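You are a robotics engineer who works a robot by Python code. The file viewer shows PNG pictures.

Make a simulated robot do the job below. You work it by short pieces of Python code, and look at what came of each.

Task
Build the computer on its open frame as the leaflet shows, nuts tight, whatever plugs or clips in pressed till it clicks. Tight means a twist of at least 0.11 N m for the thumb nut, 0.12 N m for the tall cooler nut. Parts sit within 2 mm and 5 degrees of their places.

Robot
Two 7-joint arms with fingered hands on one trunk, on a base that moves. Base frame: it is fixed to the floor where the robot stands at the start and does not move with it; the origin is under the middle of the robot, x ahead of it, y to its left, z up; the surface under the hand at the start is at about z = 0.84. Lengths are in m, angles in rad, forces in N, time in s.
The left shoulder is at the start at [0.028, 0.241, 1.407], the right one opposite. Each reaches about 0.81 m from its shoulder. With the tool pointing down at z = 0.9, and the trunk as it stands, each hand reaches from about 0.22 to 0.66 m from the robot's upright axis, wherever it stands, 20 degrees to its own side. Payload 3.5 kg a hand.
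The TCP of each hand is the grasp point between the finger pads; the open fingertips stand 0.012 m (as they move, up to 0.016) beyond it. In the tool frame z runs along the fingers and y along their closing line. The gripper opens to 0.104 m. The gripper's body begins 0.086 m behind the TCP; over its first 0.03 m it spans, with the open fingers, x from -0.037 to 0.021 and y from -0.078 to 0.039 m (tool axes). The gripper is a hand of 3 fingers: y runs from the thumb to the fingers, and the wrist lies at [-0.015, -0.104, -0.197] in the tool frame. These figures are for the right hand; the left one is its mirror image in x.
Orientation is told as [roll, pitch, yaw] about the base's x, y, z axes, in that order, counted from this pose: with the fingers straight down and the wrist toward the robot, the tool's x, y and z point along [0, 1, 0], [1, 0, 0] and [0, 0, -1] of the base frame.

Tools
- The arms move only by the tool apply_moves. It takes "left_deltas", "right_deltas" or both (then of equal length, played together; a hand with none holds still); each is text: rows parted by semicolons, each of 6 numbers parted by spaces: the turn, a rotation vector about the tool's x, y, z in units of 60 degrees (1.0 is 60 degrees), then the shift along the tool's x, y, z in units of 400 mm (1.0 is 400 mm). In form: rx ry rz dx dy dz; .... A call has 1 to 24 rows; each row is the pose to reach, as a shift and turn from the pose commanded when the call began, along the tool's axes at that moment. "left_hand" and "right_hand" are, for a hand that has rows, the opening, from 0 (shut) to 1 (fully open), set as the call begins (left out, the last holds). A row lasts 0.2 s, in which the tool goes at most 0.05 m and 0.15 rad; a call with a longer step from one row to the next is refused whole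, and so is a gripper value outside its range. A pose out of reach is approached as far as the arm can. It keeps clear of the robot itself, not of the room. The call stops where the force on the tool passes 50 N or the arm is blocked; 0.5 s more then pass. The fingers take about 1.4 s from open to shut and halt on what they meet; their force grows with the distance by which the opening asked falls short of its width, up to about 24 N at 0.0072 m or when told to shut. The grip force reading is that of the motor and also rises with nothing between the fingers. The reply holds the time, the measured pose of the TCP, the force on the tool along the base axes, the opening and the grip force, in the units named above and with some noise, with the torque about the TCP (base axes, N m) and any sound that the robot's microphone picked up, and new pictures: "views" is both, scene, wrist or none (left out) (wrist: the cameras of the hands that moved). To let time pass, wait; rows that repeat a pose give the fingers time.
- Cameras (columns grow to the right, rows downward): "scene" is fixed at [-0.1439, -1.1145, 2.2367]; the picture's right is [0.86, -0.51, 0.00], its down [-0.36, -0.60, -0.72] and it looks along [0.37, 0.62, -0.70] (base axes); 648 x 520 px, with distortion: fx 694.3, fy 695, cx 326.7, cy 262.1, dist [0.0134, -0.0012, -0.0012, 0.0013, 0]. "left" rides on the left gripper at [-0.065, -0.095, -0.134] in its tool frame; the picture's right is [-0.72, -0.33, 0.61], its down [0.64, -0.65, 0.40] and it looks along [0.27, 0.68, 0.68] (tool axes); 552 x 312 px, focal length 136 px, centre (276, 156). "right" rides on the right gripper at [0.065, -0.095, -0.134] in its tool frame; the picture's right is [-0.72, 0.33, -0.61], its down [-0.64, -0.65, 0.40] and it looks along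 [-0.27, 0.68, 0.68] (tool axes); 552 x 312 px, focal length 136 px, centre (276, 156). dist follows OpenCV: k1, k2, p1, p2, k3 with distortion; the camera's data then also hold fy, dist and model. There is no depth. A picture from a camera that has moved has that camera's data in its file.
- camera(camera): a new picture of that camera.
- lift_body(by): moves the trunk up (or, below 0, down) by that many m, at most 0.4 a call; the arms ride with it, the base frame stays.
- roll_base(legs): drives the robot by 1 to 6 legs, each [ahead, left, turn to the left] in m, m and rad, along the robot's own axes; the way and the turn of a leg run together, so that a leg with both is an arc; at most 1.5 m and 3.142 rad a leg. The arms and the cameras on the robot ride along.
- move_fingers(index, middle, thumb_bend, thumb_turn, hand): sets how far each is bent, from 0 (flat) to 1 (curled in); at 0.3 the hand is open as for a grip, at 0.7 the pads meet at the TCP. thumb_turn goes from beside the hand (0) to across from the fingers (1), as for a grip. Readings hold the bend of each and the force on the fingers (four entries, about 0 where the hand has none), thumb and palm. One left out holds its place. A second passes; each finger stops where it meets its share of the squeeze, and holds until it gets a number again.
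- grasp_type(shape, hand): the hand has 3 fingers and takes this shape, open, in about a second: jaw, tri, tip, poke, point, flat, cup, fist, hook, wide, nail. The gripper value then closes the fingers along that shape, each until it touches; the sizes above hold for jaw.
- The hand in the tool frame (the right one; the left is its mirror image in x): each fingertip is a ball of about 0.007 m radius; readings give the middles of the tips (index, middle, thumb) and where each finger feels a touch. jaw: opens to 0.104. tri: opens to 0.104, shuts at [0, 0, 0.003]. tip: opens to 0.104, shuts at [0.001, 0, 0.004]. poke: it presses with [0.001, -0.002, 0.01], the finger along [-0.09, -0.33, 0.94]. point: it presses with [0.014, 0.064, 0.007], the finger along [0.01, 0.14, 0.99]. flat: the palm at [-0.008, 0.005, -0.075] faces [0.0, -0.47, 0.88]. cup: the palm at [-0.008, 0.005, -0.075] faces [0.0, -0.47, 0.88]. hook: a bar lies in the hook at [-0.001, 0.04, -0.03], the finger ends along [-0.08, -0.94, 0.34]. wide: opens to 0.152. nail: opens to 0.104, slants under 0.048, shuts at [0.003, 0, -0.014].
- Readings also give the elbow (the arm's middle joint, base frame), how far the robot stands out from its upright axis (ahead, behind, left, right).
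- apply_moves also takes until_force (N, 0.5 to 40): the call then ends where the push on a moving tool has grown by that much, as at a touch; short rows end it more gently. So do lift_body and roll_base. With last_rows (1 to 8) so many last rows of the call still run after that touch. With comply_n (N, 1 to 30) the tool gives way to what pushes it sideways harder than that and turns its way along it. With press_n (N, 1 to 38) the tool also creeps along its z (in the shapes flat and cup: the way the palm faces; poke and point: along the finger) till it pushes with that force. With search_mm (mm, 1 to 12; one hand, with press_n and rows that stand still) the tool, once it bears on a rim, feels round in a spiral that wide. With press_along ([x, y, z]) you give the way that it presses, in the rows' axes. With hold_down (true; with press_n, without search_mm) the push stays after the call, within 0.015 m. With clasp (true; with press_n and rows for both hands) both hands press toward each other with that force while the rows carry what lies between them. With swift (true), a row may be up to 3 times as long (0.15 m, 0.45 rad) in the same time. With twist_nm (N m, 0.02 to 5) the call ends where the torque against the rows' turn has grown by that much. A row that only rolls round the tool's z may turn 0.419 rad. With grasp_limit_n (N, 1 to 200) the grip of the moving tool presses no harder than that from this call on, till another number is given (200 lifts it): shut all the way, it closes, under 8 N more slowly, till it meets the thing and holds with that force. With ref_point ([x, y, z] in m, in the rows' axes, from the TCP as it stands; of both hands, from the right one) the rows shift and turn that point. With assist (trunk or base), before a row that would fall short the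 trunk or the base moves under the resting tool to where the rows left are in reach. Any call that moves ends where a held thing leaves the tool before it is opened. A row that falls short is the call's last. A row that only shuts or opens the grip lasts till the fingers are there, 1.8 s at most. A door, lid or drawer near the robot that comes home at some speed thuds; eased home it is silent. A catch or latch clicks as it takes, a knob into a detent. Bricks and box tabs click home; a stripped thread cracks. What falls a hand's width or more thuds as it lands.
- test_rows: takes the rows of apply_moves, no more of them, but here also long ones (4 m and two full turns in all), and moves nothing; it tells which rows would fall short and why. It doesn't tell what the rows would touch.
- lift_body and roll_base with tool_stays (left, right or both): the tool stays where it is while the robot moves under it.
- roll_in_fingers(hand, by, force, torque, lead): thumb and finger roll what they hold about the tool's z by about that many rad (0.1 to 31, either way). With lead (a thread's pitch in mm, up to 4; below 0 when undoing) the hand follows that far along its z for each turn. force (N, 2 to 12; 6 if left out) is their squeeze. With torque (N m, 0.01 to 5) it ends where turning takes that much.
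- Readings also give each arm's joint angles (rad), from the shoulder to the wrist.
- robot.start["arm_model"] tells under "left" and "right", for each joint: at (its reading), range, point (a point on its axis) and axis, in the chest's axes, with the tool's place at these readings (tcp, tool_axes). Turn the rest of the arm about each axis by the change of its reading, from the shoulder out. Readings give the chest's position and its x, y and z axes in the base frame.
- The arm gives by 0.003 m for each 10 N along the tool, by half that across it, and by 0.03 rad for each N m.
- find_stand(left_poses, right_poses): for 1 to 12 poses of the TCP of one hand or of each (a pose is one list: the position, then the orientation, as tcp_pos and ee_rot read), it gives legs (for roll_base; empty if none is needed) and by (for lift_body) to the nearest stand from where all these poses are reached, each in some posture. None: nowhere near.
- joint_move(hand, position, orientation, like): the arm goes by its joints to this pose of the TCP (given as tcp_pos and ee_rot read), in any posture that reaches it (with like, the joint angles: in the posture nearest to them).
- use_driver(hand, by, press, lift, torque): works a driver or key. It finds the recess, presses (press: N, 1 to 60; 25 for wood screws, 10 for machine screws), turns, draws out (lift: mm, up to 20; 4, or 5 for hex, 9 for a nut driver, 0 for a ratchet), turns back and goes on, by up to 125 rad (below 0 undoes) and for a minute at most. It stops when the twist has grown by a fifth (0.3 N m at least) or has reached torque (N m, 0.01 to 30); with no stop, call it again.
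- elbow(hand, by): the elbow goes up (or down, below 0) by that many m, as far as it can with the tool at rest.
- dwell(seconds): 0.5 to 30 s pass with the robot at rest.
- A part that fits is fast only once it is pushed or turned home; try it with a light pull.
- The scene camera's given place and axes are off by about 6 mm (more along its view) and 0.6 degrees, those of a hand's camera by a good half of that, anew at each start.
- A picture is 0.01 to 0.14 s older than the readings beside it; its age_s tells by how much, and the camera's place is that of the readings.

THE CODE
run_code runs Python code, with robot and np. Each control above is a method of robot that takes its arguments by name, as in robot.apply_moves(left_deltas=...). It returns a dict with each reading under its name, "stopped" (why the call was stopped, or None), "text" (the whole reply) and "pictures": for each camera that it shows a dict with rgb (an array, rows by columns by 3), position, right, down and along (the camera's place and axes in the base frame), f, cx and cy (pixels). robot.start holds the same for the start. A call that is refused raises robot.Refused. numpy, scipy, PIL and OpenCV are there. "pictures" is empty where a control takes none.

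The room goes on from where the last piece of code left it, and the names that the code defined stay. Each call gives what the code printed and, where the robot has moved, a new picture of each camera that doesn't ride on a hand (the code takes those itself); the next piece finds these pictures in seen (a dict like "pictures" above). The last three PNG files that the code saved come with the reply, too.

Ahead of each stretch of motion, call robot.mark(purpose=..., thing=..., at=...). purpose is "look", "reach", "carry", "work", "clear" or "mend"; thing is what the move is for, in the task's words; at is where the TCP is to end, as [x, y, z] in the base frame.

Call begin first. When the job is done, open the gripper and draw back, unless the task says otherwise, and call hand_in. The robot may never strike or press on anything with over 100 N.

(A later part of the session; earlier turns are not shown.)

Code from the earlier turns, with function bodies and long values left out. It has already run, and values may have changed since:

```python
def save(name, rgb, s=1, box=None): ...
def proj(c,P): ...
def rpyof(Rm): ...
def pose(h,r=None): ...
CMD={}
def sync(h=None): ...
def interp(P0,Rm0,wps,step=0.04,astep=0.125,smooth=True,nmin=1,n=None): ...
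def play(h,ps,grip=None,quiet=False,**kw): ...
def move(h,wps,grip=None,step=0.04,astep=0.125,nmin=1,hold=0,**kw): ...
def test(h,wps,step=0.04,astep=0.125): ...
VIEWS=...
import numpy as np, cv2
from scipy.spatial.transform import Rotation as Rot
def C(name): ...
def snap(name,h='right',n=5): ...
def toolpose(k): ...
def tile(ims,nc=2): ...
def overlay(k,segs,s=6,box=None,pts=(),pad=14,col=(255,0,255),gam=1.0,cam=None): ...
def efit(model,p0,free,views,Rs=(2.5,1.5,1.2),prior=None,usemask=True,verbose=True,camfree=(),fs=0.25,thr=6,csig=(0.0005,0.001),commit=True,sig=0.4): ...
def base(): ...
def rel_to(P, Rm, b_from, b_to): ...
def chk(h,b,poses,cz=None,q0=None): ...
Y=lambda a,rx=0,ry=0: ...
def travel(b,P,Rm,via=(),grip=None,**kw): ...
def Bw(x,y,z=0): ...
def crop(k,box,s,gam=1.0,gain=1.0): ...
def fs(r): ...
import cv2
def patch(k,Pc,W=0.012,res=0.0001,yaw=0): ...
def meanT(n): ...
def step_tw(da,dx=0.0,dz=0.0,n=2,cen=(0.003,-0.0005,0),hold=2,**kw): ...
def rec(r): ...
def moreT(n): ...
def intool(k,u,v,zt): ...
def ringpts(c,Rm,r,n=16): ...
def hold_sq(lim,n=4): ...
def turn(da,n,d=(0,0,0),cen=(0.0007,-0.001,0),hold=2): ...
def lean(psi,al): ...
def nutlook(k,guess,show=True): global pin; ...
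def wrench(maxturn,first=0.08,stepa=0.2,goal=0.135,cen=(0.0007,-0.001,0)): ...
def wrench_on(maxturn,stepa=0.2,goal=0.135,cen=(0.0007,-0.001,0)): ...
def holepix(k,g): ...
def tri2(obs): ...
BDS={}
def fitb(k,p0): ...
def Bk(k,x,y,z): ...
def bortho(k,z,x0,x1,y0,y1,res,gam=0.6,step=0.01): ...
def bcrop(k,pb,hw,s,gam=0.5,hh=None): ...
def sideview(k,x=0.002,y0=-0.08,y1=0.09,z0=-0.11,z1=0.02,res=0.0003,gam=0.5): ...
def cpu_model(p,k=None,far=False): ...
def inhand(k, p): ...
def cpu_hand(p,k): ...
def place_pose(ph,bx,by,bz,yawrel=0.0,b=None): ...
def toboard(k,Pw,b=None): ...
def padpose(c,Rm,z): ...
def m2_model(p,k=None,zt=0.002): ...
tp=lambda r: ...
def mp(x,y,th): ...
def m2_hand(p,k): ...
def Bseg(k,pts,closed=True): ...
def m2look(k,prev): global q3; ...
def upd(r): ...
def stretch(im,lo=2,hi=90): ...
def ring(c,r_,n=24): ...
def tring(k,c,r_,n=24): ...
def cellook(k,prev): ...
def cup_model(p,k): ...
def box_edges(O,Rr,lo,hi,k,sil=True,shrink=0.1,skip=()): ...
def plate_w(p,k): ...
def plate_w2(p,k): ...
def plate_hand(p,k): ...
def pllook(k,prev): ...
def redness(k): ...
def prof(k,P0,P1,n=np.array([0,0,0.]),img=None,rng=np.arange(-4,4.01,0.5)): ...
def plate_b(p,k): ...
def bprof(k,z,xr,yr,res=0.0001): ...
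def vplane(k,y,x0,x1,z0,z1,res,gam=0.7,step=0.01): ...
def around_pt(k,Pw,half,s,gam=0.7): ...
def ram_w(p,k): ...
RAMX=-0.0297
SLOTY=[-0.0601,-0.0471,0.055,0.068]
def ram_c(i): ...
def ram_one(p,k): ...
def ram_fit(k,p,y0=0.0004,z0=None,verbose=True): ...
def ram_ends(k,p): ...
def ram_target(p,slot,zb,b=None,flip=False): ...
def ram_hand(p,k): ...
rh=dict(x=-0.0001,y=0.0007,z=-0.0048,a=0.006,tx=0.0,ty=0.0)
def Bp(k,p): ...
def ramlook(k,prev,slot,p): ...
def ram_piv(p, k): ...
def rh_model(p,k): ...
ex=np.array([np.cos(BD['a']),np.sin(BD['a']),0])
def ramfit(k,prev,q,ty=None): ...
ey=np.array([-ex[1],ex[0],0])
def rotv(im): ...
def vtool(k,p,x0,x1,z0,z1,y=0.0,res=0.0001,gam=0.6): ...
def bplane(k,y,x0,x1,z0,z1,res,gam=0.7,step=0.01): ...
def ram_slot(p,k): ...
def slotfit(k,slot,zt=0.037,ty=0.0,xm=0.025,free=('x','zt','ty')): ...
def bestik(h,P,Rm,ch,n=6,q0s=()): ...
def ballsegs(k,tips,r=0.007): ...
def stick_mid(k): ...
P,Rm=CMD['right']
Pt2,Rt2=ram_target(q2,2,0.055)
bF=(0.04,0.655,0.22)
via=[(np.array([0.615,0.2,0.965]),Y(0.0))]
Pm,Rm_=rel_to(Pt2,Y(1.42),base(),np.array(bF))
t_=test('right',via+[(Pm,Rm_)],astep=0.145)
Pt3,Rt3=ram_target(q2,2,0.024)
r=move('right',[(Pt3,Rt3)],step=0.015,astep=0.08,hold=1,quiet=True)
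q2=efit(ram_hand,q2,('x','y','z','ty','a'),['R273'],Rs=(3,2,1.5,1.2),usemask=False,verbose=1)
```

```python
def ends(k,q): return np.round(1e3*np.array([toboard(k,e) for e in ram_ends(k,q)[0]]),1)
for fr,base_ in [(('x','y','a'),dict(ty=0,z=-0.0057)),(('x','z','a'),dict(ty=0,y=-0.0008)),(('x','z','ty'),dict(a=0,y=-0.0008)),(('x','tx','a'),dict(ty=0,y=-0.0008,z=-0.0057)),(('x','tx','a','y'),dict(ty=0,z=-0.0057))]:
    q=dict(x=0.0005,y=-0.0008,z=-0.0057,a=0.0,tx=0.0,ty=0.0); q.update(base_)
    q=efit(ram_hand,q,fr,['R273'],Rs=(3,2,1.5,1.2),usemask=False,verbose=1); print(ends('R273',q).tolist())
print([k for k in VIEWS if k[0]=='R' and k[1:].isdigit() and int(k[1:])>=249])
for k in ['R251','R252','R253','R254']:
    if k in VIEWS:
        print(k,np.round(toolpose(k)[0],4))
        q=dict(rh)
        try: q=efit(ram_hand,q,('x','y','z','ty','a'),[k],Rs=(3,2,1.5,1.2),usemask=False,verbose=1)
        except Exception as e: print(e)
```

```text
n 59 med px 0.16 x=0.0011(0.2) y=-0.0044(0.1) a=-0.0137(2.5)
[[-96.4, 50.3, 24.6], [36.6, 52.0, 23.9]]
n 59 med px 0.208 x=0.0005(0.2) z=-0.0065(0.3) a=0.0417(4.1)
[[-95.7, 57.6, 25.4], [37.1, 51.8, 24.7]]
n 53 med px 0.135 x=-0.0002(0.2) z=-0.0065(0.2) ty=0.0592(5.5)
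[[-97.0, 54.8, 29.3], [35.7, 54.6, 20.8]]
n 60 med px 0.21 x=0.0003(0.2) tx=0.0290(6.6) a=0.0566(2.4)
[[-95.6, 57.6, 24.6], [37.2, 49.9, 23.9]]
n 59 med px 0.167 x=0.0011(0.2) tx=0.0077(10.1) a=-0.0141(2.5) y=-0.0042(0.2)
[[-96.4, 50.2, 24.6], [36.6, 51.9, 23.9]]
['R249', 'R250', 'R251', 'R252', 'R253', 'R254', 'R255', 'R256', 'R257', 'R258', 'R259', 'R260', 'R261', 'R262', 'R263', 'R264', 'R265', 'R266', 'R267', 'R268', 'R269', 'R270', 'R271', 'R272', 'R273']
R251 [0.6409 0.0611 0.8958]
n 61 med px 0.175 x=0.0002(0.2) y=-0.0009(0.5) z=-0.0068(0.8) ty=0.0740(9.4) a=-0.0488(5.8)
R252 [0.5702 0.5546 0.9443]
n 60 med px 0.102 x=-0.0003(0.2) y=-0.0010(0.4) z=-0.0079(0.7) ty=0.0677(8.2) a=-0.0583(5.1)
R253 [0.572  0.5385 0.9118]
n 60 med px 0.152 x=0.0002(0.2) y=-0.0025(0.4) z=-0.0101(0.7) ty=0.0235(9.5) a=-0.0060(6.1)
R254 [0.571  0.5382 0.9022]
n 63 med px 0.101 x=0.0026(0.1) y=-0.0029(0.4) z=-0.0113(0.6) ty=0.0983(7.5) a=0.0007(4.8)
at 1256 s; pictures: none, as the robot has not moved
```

```python
def tplane(k,y,x0,x1,z0,z1,res):
    xs=np.arange(x1,x0,-res); zs=np.arange(z0,z1,res)
    X,Z=np.meshgrid(xs,zs); P,Rm=toolpose(k)
    Pw=np.stack([X,np.full_like(X,y),Z],-1).reshape(-1,3)@Rm.T+P
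    u=proj(C(k),Pw).reshape(X.shape+(2,)).astype(np.float32)
    im=cv2.remap(np.asarray(C(k)['rgb']).astype(np.float32),u[...,0],u[...,1],cv2.INTER_CUBIC)
    return im,xs,zs
def border(k,y=-0.0042,zt=-0.0057,xc=0.038,w=0.007,verbose=True):
    im,xs,zs=tplane(k,y,xc-w,xc+w,zt+0.005,zt+0.022,0.0002)
    g=im[...,1]
    a=g[:,:8].mean(1,keepdims=True); b=g[:,-8:].mean(1,keepdims=True)
    f=((g-b)/(a-b)).mean(1)
    xb=xs[-1]+f*(xs[0]-xs[-1])
    c=np.polyfit(zs-zt,xb,1)
    if verbose: print(k,'pitch %.3f  x at top %.1f mid %.1f'%(c[0],c[1]*1e3,1e3*(c[1]+c[0]*0.0135)))
    return c
for k,y,zt in [('R271',-0.0033,-0.0034),('R272',-0.0042,-0.0057),('R273',-0.0042,-0.0057),('R251',-0.0027,-0.0048),('R252',-0.0027,-0.0048),('R253',-0.0027,-0.0048),('R254',-0.0027,-0.0048),('R265',-0.0027,-0.008),('R266',-0.0027,-0.008)]:
    border(k,y,zt)
ims=[]
for k in ('R271','R272','R273','R252','R253'):
    im,xs,zs=tplane(k,-0.0042,-0.075,0.075,-0.02,0.04,0.0002); im=(255*np.clip(im/255,0,1)**0.7).astype(np.uint8).copy()
    for z in (-0.0057,0.0215): cv2.line(im,(0,int((z+0.02)/0.0002)),(im.shape[1],int((z+0.02)/0.0002)),(255,255,0),1)
    cv2.putText(im,k,(5,15),0,0.5,(255,0,0),1); ims.append(im)
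save('a.png',tile(ims,2))
snap('L274',h='left'); save('b.png',around_pt('L274',pose('right')[0],45,10))
```

```text
R271 pitch -0.037  x at top 38.3 mid 37.8
R272 pitch 0.006  x at top 36.6 mid 36.7
R273 pitch 0.030  x at top 36.7 mid 37.2
R251 pitch 0.024  x at top 38.2 mid 38.5
R252 pitch -0.004  x at top 38.6 mid 38.5
R253 pitch 0.020  x at top 37.5 mid 37.8
R254 pitch -0.111  x at top 38.3 mid 36.9
R265 pitch 0.015  x at top 37.5 mid 37.7
R266 pitch 0.096  x at top 36.7 mid 38.0
at 1256 s; pictures: a.png, b.png
```

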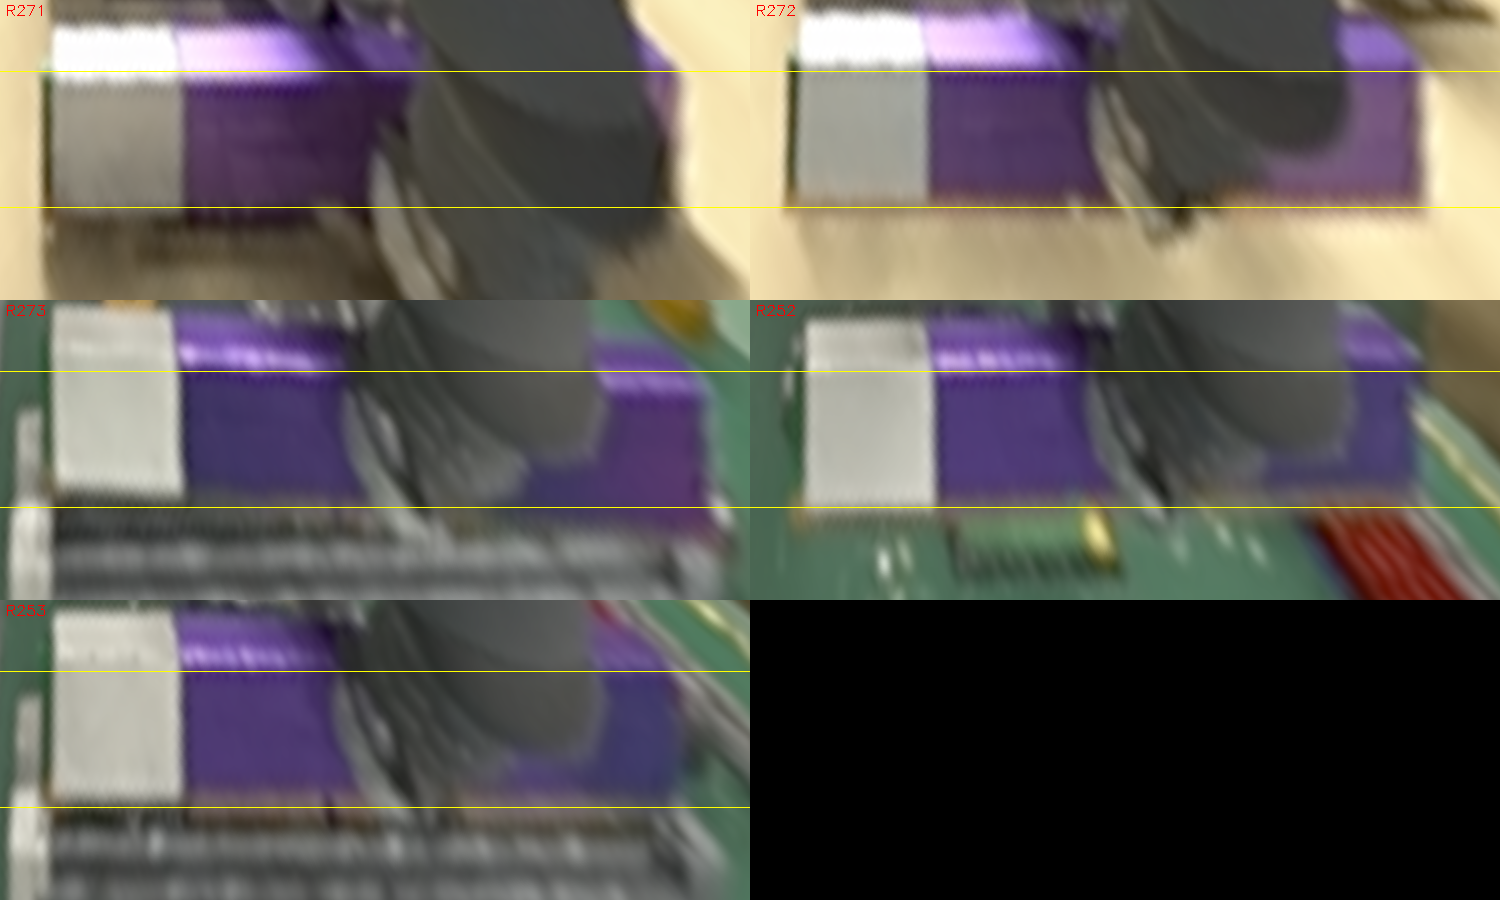

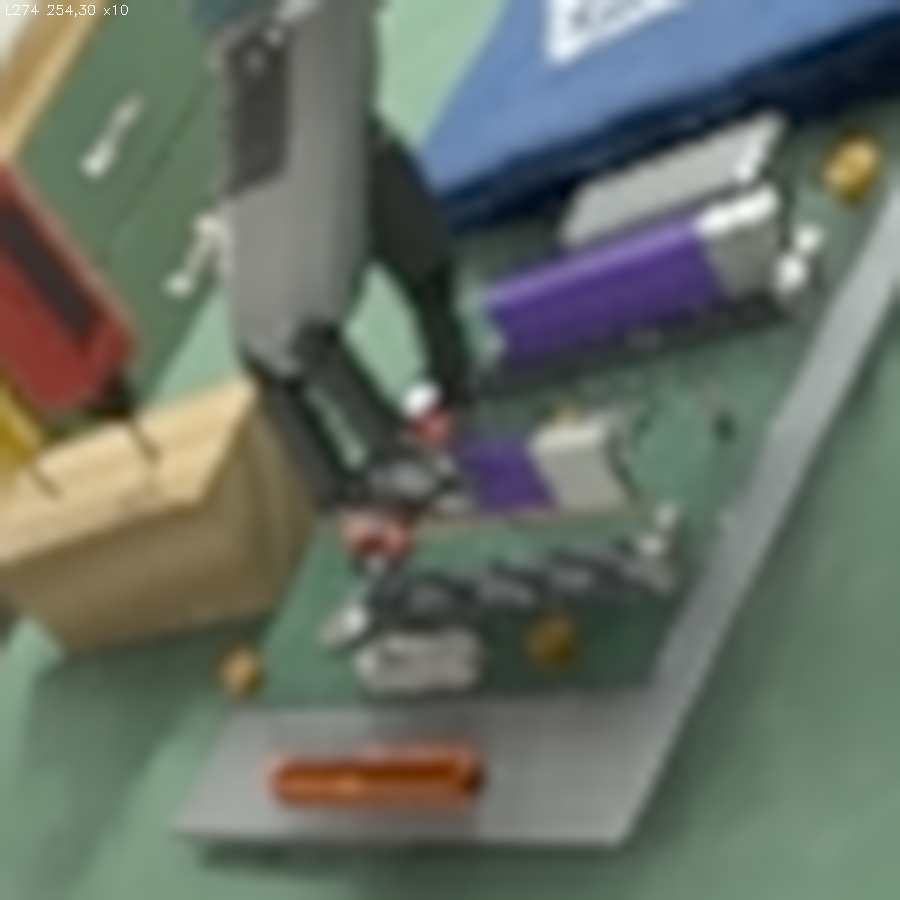

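```python
def ram_world_edges(k,q):
    E,O,Rr=ram_ends(k,q)
    W=lambda x,y,z: O+Rr@np.array([x,y,z])
    return {'tab':np.array([W(0.0665,0,0.034),W(-0.0665,0,0.034)]),'top':np.array([W(0.064,0.0034,0),W(-0.064,0.0034,0)]),'sb':np.array([W(0.064,0.0034,0.027),W(-0.064,0.0034,0.027)]),'wp':np.array([W(0.038,0.0034,0),W(0.038,0.0034,0.027)])}
qA=dict(x=0.0005,y=-0.0008,z=-0.0062,a=0.048,tx=0.0,ty=0.0); qB=dict(x=-0.0002,y=-0.0008,z=-0.0065,a=0.0,tx=0.0,ty=0.06)
def slotsegs(k):
    d={}
    for s in (2,3):
        d[f's{s}']=np.array([Bp(k,(-0.096,SLOTY[s],0.007)),Bp(k,(0.037,SLOTY[s],0.007))])
    d['r0']=np.array([Bp(k,(-0.094,SLOTY[0]+0.0034,0.0375)),Bp(k,(0.034,SLOTY[0]+0.0034,0.0375))])
    d['r0b']=np.array([Bp(k,(-0.094,SLOTY[0]+0.0034,0.0095)),Bp(k,(0.034,SLOTY[0]+0.0034,0.0095))])
    d['e']=np.array([Bp(k,(-0.11,0.11,0)),Bp(k,(0.11,0.11,0))])
    return d
ims=[]
for q in (qA,qB):
    s=ram_world_edges('R273',q); s.update(slotsegs('R273'))
    ims.append(overlay('L274',s,s=14,box=(282,45,337,102),gam=0.7))
save('a.png',tile(ims))
```

```text
at 1256 s; pictures: a.png
```

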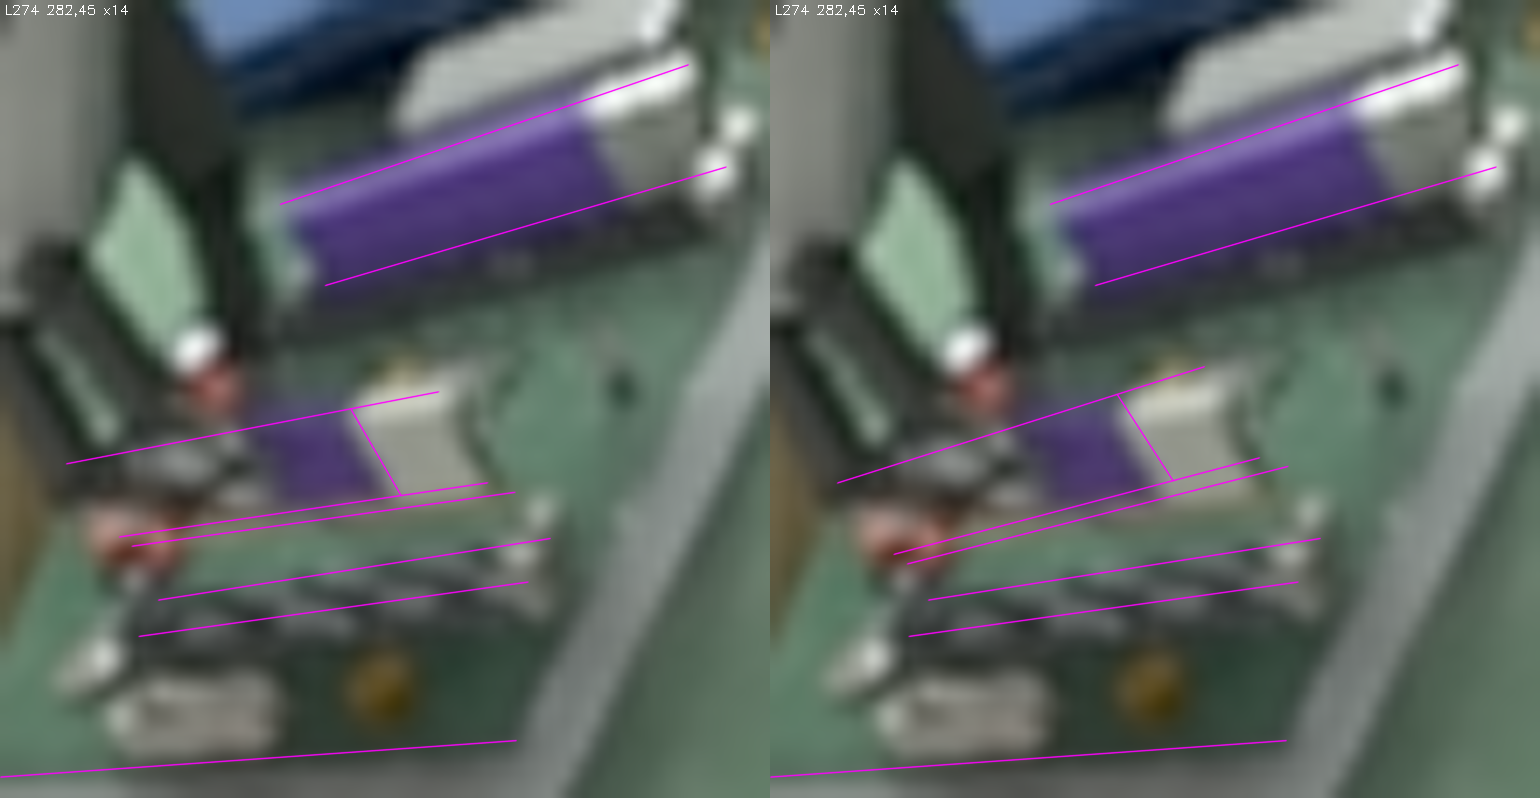

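```python
def line_off(k,A,B,fn,t0=0.05,t1=0.95,n=24,w=2.5,mode='peak'):
    c=C(k); im=np.asarray(c['rgb']).astype(np.float32); f=fn(im).astype(np.float32)
    ts=np.linspace(t0,t1,n); U=proj(c,np.array([A+(B-A)*t for t in ts]))
    d=U[-1]-U[0]; d/=np.linalg.norm(d); nn=np.array([-d[1],d[0]])
    s=np.arange(-w,w+1e-6,0.1); out=[]
    for u in U:
        pts=(u[None]+s[:,None]*nn[None]).astype(np.float32)
        v=cv2.remap(f,pts[:,0][None],pts[:,1][None],cv2.INTER_CUBIC)[0]
        if mode!='peak': v=np.gradient(v)*(1 if mode=='rise' else -1)
        v=np.clip(v-(v.max()*0.5+np.median(v)*0.5),0,None)
        out.append((v*s).sum()/max(v.sum(),1e-6))
    return ts,np.array(out),nn
for nm,q in (('A',qA),('B',qB)):
    s=ram_world_edges('R273',q)
    ts,o,nn=line_off('L274',*s['tab'],lambda im: im[...,0]-0.6*im[...,1]-0.4*im[...,2],0.03,0.72,w=3.5)
    print(nm,np.round(o,1),np.round(np.polyfit(ts,o,1),2),nn.round(2))
s=slotsegs('R273')
ts,o,nn=line_off('L274',*s['r0b'],lambda im: im[...,2]-im[...,1],0.3,0.92,mode='rise'); print(np.round(o,1),np.round(np.polyfit(ts,o,1),2),nn.round(2))
ts,o,nn=line_off('L274',*s['e'],lambda im: im[...,0]+im[...,2]-1.2*im[...,1],0.05,0.85,mode='fall',w=3.5); print(np.round(o,1),np.round(np.polyfit(ts,o,1),2),nn.round(2))
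```

```text
A [-0.2  0.2  0.5  0.7  0.7  0.8  0.8  0.6  0.5  0.5  0.5  0.6  0.7  0.8  0.9  1.   1.   1.   0.9  0.9  1.   1.1  1.2  1.3] [1.29 0.26] [-0.14 -0.99]
B [-2.4 -1.5 -1.1 -0.7 -0.5 -0.4 -0.3 -0.2 -0.3 -0.2 -0.2  0.   0.2  0.4  0.6  0.8  0.9  1.   1.1  1.2  1.3  1.5  1.8  2. ] [ 4.84 -1.6 ] [-0.25 -0.97]
[-0.6 -0.4 -0.6 -0.5 -0.7 -0.8 -0.6 -0.5 -0.6 -0.7 -0.7 -0.6 -0.6 -0.4 -0.8 -0.5 -0.7 -0.5 -0.6 -0.6 -0.6 -0.7 -0.8 -1.1] [-0.28 -0.47] [-0.28 -0.96]
[-1.  -1.1 -1.  -0.8 -1.2 -1.1 -1.1 -1.  -0.9 -0.8 -0.8 -0.9 -1.2 -0.4  0.3 -1.3 -1.  -0.9 -0.8 -0.7 -0.7 -0.6 -0.6 -0.5] [ 0.62 -1.12] [-0.07 -1.  ]
at 1256 s; pictures: none, as the robot has not moved
```

```python
def ram_goal(q,slot,xw,zw,th,k,dy=0.0):
    b=BDS[k]; P,Rm=ram_target(q,slot,zw,b)
    Cw=Bp(k,(RAMX-0.0665,SLOTY[slot],zw)); D=Rot.from_rotvec(-th*ey).as_matrix()
    return Cw+D@(P-Cw)+ex*(xw-(RAMX-0.0665))+ey*dy, D@Rm
def corr(Pg,Rg,k):
    P,Rm=toolpose(k); Pc,Rc=CMD['right']
    return Pc+(Pg-P), Rg@Rm.T@Rc
def ram_meas(k,prev,q,show=True,box=(205,130,310,222),free=('x','z','a')):
    snap(k); fitb(k,BDS[prev])
    c=border(k,q['y']-0.0034,q['z'])
    q=efit(ram_hand,dict(q),free,[k],Rs=(3,2,1.5,1.2),usemask=False,verbose=1)
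    print(ends(k,q).tolist())
    if show: save('a.png',tile([overlay(k,ram_hand(q,k),s=7,box=box,gam=0.7),crop(k,box,7,gam=0.7)]))
    return q
q2=dict(x=0.0005,y=-0.0008,z=-0.0062,a=0.058,tx=0.0,ty=-0.012)
q2=efit(ram_hand,q2,('x','z','a'),['R273'],Rs=(3,2,1.5,1.2),usemask=False,verbose=1); print(ends('R273',q2).tolist())
Pg,Rg=ram_goal(q2,2,-0.095,0.0195,0.035,'R273'); print(Pg,rpyof(Rg))
r=move('right',[corr(Pg,Rg,'R273')],nmin=3,hold=1,quiet=True); fs(r); print(r['right_tcp_pos'],r['right_ee_rot'],r['right_wrist_force'])
q2=ram_meas('R275','R273',q2)
snap('L275',h='left')
s=ram_world_edges('R275',q2)
ts,o,nn=line_off('L275',*s['tab'],lambda im: im[...,0]-0.6*im[...,1]-0.4*im[...,2],0.03,0.72,w=2.5); print(np.round(o,1),np.round(np.polyfit(ts,o,1),2))
s.update(slotsegs('R275')); save('b.png',tile([overlay('L275',s,s=14,box=(282,45,337,102),gam=0.7),crop('L275',(282,45,337,102),14,gam=0.7)]))
```

```text
Traceback (most recent call last):
  File "code26", line 5, in C
    def C(name): return corrv(name)
                        ~~~~~^^^^^^
  File "code26", line 4, in corrv
    h,c=VIEWS[k]; gray(c); x=(CAL[h] if x is None else x).copy(); d=DV.get(k,np.zeros(6)) if d is None else d; x[:6]+=d; return corr(h,c,x)
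                                                                                                                                ~~~~^^^^^^^
  File "code408", line 7, in corr
    P,Rm=toolpose(k); Pc,Rc=CMD['right']
         ~~~~~~~~^^^
  File "code29", line 13, in toolpose
    h,c=VIEWS[k]; d=DV.get(k,np.zeros(6)); W=c['W0']@Rot.from_rotvec(d[3:]).as_matrix(); Rm=W@mR[h].T
        ~~~~~^^^
TypeError: unhashable type: 'numpy.ndarray'
at 1256 s; pictures: none, as the robot has not moved
```

```python
import linecache,re
def findsrc(name):
    out=[]
    for i in range(1,600):
        L=linecache.getlines(f'code{i}')
        for j,l in enumerate(L):
            if l.startswith(f'def {name}('):
                k=j+1
                while k<len(L) and (L[k].startswith(' ') or L[k].startswith('\t')): k+=1
                out.append((i,''.join(L[j:k])))
    return out
for i,s in findsrc('corr'): print(i); print(s)
for n in ['ends','border','tplane','slotsegs','line_off','bestik','bplane','slotfit','ram_slot','ballsegs']:
    print(n,[i for i,s in findsrc(n)])
```

```text
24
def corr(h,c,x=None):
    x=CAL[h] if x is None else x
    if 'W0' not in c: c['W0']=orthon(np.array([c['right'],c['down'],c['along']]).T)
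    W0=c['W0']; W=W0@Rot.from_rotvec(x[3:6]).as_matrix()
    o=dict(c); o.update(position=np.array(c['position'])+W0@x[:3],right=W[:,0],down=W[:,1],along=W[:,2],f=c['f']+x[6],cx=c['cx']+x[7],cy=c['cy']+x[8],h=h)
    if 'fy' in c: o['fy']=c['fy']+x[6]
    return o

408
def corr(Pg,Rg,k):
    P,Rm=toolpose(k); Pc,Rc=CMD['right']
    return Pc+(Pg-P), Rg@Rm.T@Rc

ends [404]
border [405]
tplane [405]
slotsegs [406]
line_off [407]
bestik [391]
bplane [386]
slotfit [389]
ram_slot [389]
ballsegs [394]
at 1256 s; pictures: none, as the robot has not moved
```

```python
exec(findsrc('corr')[0][1])
def cmd_for(Pg,Rg,k):
    P,Rm=toolpose(k); Pc,Rc=CMD['right']
    return Pc+(Pg-P), Rg@Rm.T@Rc
q2=dict(x=0.0005,y=-0.0008,z=-0.0062,a=0.058,tx=0.0,ty=-0.012)
q2=efit(ram_hand,q2,('x','z','a'),['R273'],Rs=(3,2,1.5,1.2),usemask=False,verbose=1); print(ends('R273',q2).tolist())
Pg,Rg=ram_goal(q2,2,-0.095,0.0195,0.035,'R273'); print(Pg,rpyof(Rg))
r=move('right',[cmd_for(Pg,Rg,'R273')],nmin=3,hold=1,quiet=True); fs(r); print(r['right_tcp_pos'],r['right_ee_rot'],r['right_wrist_force'])
q2=ram_meas('R275','R273',q2)
snap('L275',h='left')
s=ram_world_edges('R275',q2)
ts,o,nn=line_off('L275',*s['tab'],lambda im: im[...,0]-0.6*im[...,1]-0.4*im[...,2],0.03,0.72,w=2.5); print(np.round(o,1),np.round(np.polyfit(ts,o,1),2))
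s.update(slotsegs('R275')); save('b.png',tile([overlay('L275',s,s=14,box=(282,45,337,102),gam=0.7),crop('L275',(282,45,337,102),14,gam=0.7)]))
```

```text
n 59 med px 0.187 x=0.0005(0.2) z=-0.0058(0.2) a=0.0648(3.3)
[[-95.3, 59.1, 23.9], [37.4, 50.3, 24.8]]
[0.5698 0.6536 0.9132] [-0.023   0.0015  1.6562]
   tips [[5.4, 6.7, 3.8], [-11.4, 7.2, 4.1], [-0.4, -8.7, 3.1]] T [-0.02, -0.06, 0.01] touch [[4.4, 2.9, 4.0], [-11.1, 1.3, 2.8], [-0.3, -3.6, 3.3]]
[0.5692, 0.6556, 0.9131] [-0.024, 0.001, 1.661] [0.3, -0.4, -0.8]
R275 pitch 0.031  x at top 36.6 mid 37.1
n 57 med px 0.197 x=0.0006(0.1) z=-0.0070(0.3) a=0.0429(3.9)
[[-95.4, 53.2, 20.6], [37.4, 56.9, 25.4]]
[-0.8  0.   0.5  0.7  0.7  0.6  0.7  0.7  0.8  0.9  0.8  0.8  0.9  1.   1.3  1.3  1.2  1.2  1.3  1.2  0.9  0.9  0.9  1. ] [1.49 0.26]
at 1257 s; pictures: scene, a.png, b.png
```

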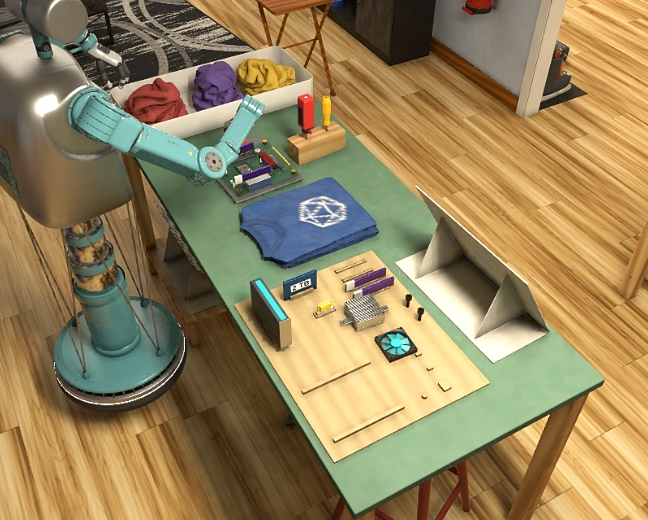

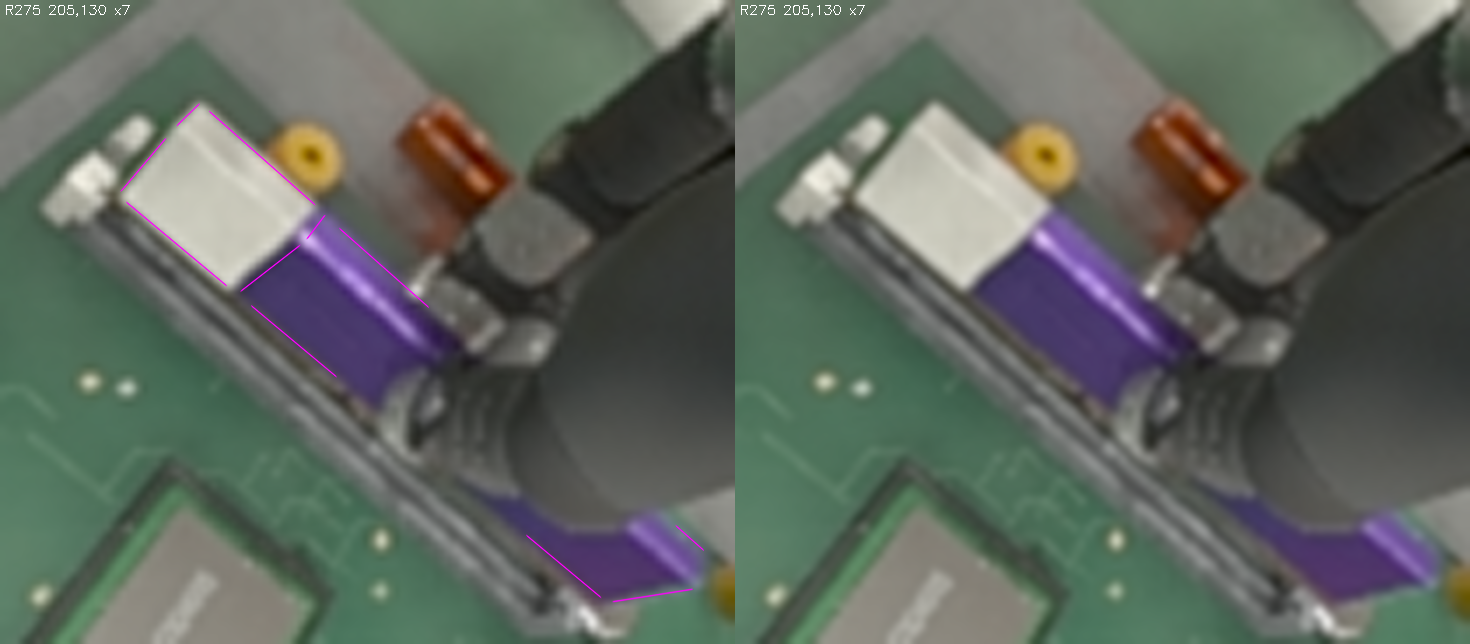

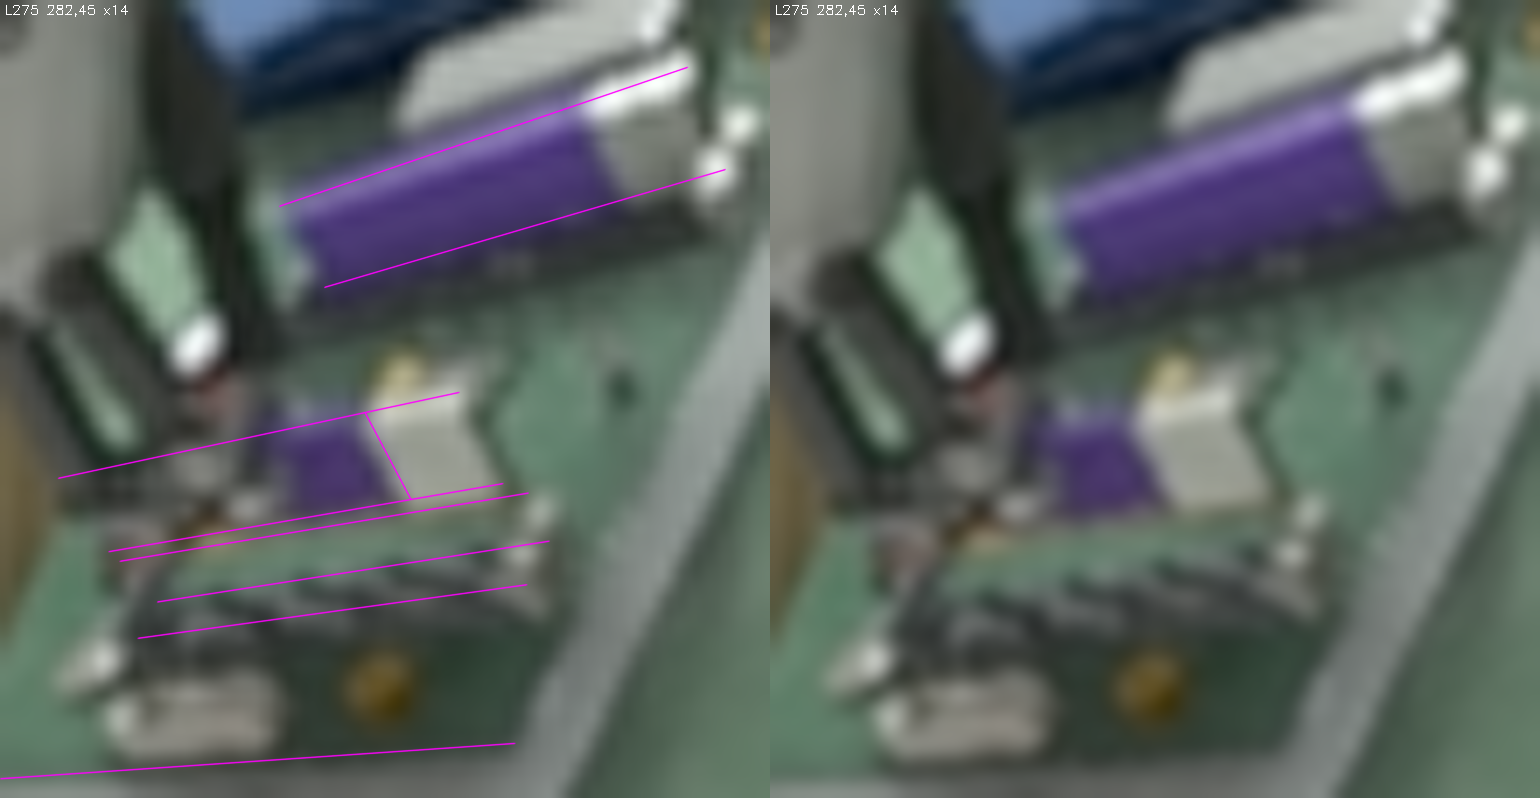

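```python
robot.mark(purpose="work",thing="memory stick",at=list(Bw(RAMX,SLOTY[2],0.032)))
q2=dict(x=0.00055,y=-0.0008,z=-0.006,a=0.061,tx=0.0,ty=-0.015)
print(ends('R275',q2).tolist())
Pg,Rg=ram_goal(q2,2,-0.0951,0.0138,0.035,'R275')
r=move('right',[cmd_for(Pg,Rg,'R275')],step=0.002,nmin=3,hold=1,until_force=3.5,quiet=True); fs(r); print(r['right_tcp_pos'],r['right_ee_rot'],r['right_wrist_force'],r['stopped'])
qq=ram_meas('R276','R275',q2); print(ends('R276',q2).tolist())
save('b.png',tile([bplane(k,SLOTY[2]-0.0034,-0.11,0.05,-0.005,0.06,0.000125) for k in ('R275','R276')],1))
```

```text
[[-95.3, 54.4, 19.4], [37.6, 55.7, 24.6]]
   tips [[5.7, 6.8, 3.9], [-11.4, 7.2, 4.1], [-2.0, -10.3, 2.9]] T [0.0, 0.04, -0.01] touch [[5.6, 2.8, 3.1], [-10.9, 2.1, 4.1], [-0.4, -4.5, 2.6]]
[0.5684, 0.655, 0.9078] [-0.025, 0.003, 1.653] [-0.2, 0.2, -0.6] None
R276 pitch -0.003  x at top 37.5 mid 37.4
n 58 med px 0.19 x=0.0021(0.2) z=-0.0068(0.2) a=0.0504(3.0)
[[-97.6, 55.2, 14.8], [35.3, 56.7, 20.0]]
[[-96.0, 56.0, 14.0], [36.9, 56.1, 19.2]]
at 1258 s; pictures: scene, a.png, b.png
```

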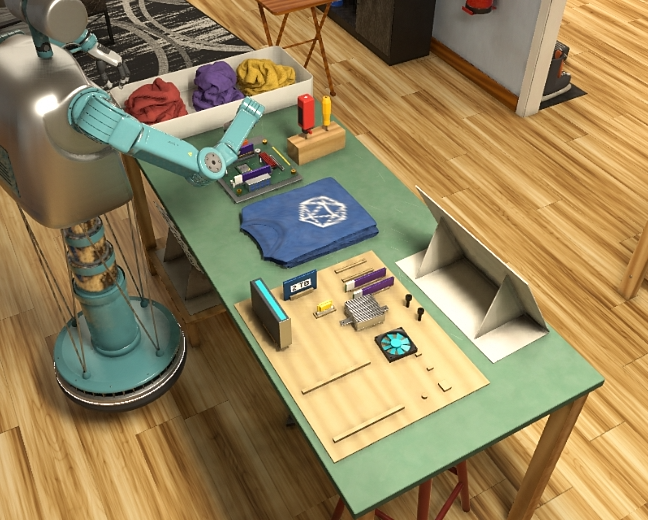

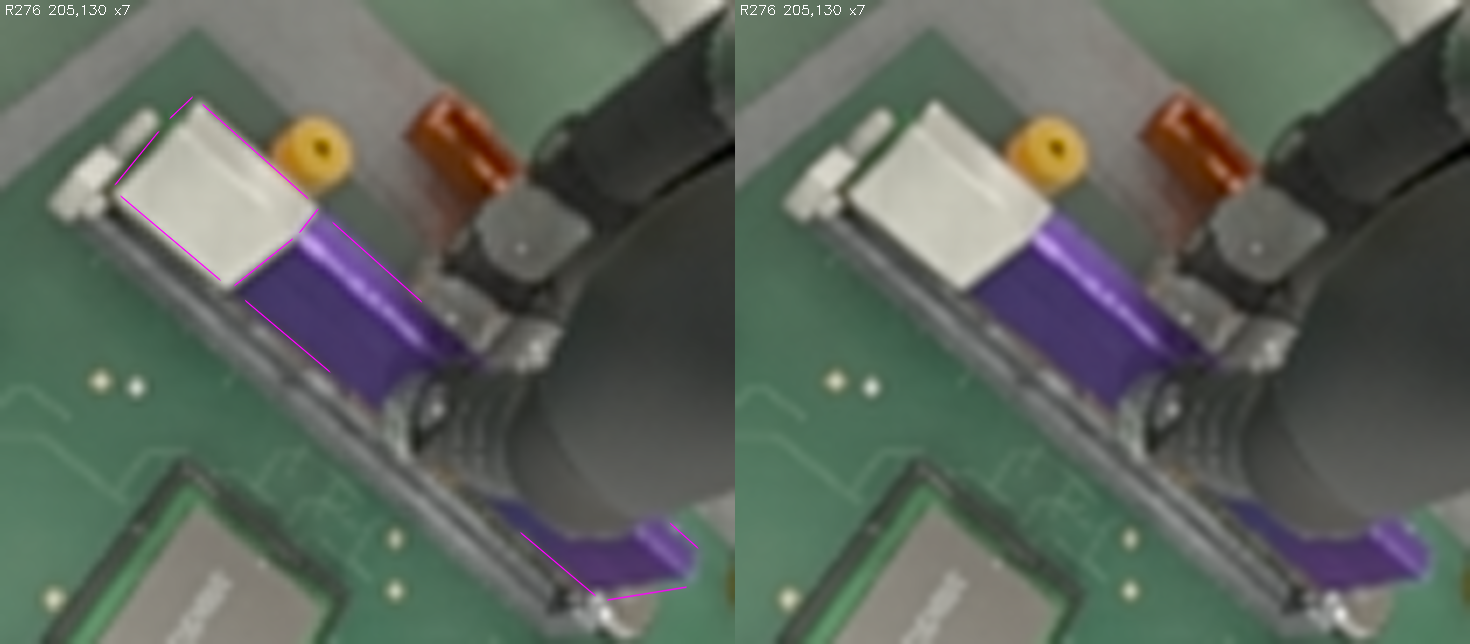

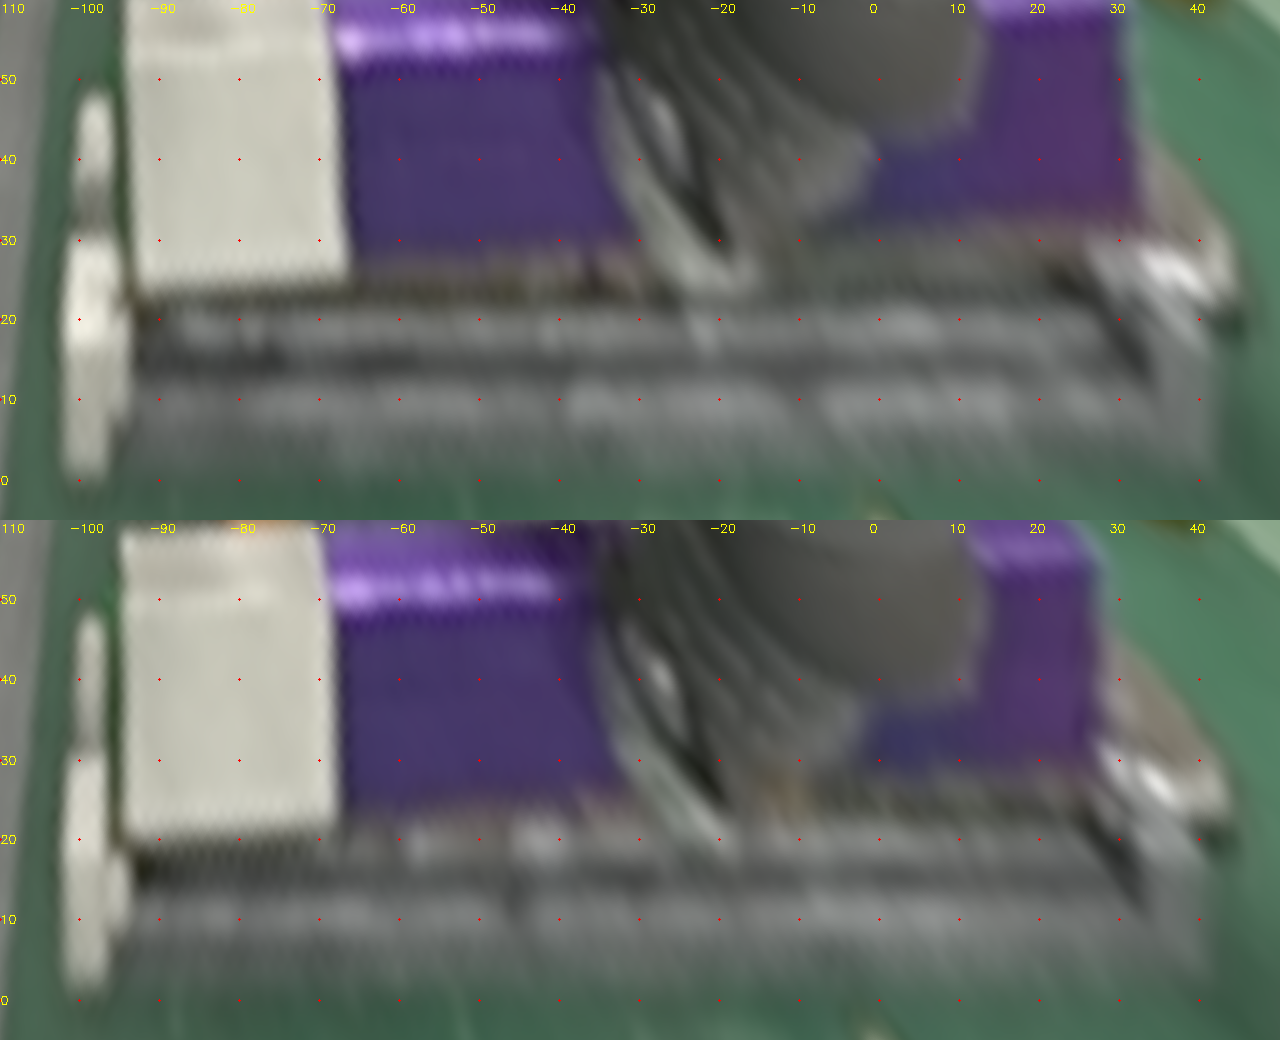

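```python
def ram_hand_w(p,k):
    d=ram_hand(p,k); return {n:d[n] for n in ('tf','tw','bw','se','te','wp','wt','bn','b2','fe')}
for k,ty in (('R275',-0.015),('R276',0.019)):
    q=dict(q2); q['ty']=ty
    q=efit(ram_hand,q,('x','y','a'),[k],Rs=(2.5,1.5,1.2),usemask=False,verbose=1); print(ends(k,q).tolist())
snap('L276',h='left')
s=ram_world_edges('R276',q)
ts,o,nn=line_off('L276',*s['tab'],lambda im: im[...,0]-0.6*im[...,1]-0.4*im[...,2],0.08,0.72,w=2.5); print(np.round(o,1),np.round(np.polyfit(ts,o,1),2))
s.update(slotsegs('R276')); save('b.png',tile([overlay('L276',s,s=14,box=(282,45,337,102),gam=0.7),crop('L276',(282,45,337,102),14,gam=0.7)]))
save('a.png',tile([crop('R275',(205,140,235,170),24,gam=0.8),crop('R276',(205,140,235,170),24,gam=0.8),crop('R275',(275,195,310,228),21,gam=0.6),crop('R276',(275,195,310,228),21,gam=0.6)]))
```

```text
n 57 med px 0.194 x=0.0006(0.2) y=-0.0003(0.1) a=0.0519(3.2)
[[-95.4, 54.3, 19.4], [37.5, 56.8, 24.6]]
n 58 med px 0.222 x=0.0005(0.2) y=-0.0004(0.1) a=0.0269(2.8)
[[-97.2, 54.1, 16.2], [35.8, 58.8, 16.9]]
[1.3 1.6 1.6 1.6 1.6 1.6 1.6 1.5 1.6 1.6 1.7 1.7 1.7 1.8 1.7 1.7 1.7 1.6 1.4 1.2 1.1 1.1 1.3 1.2] [-0.48  1.72]
at 1258 s; pictures: b.png, a.png
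```

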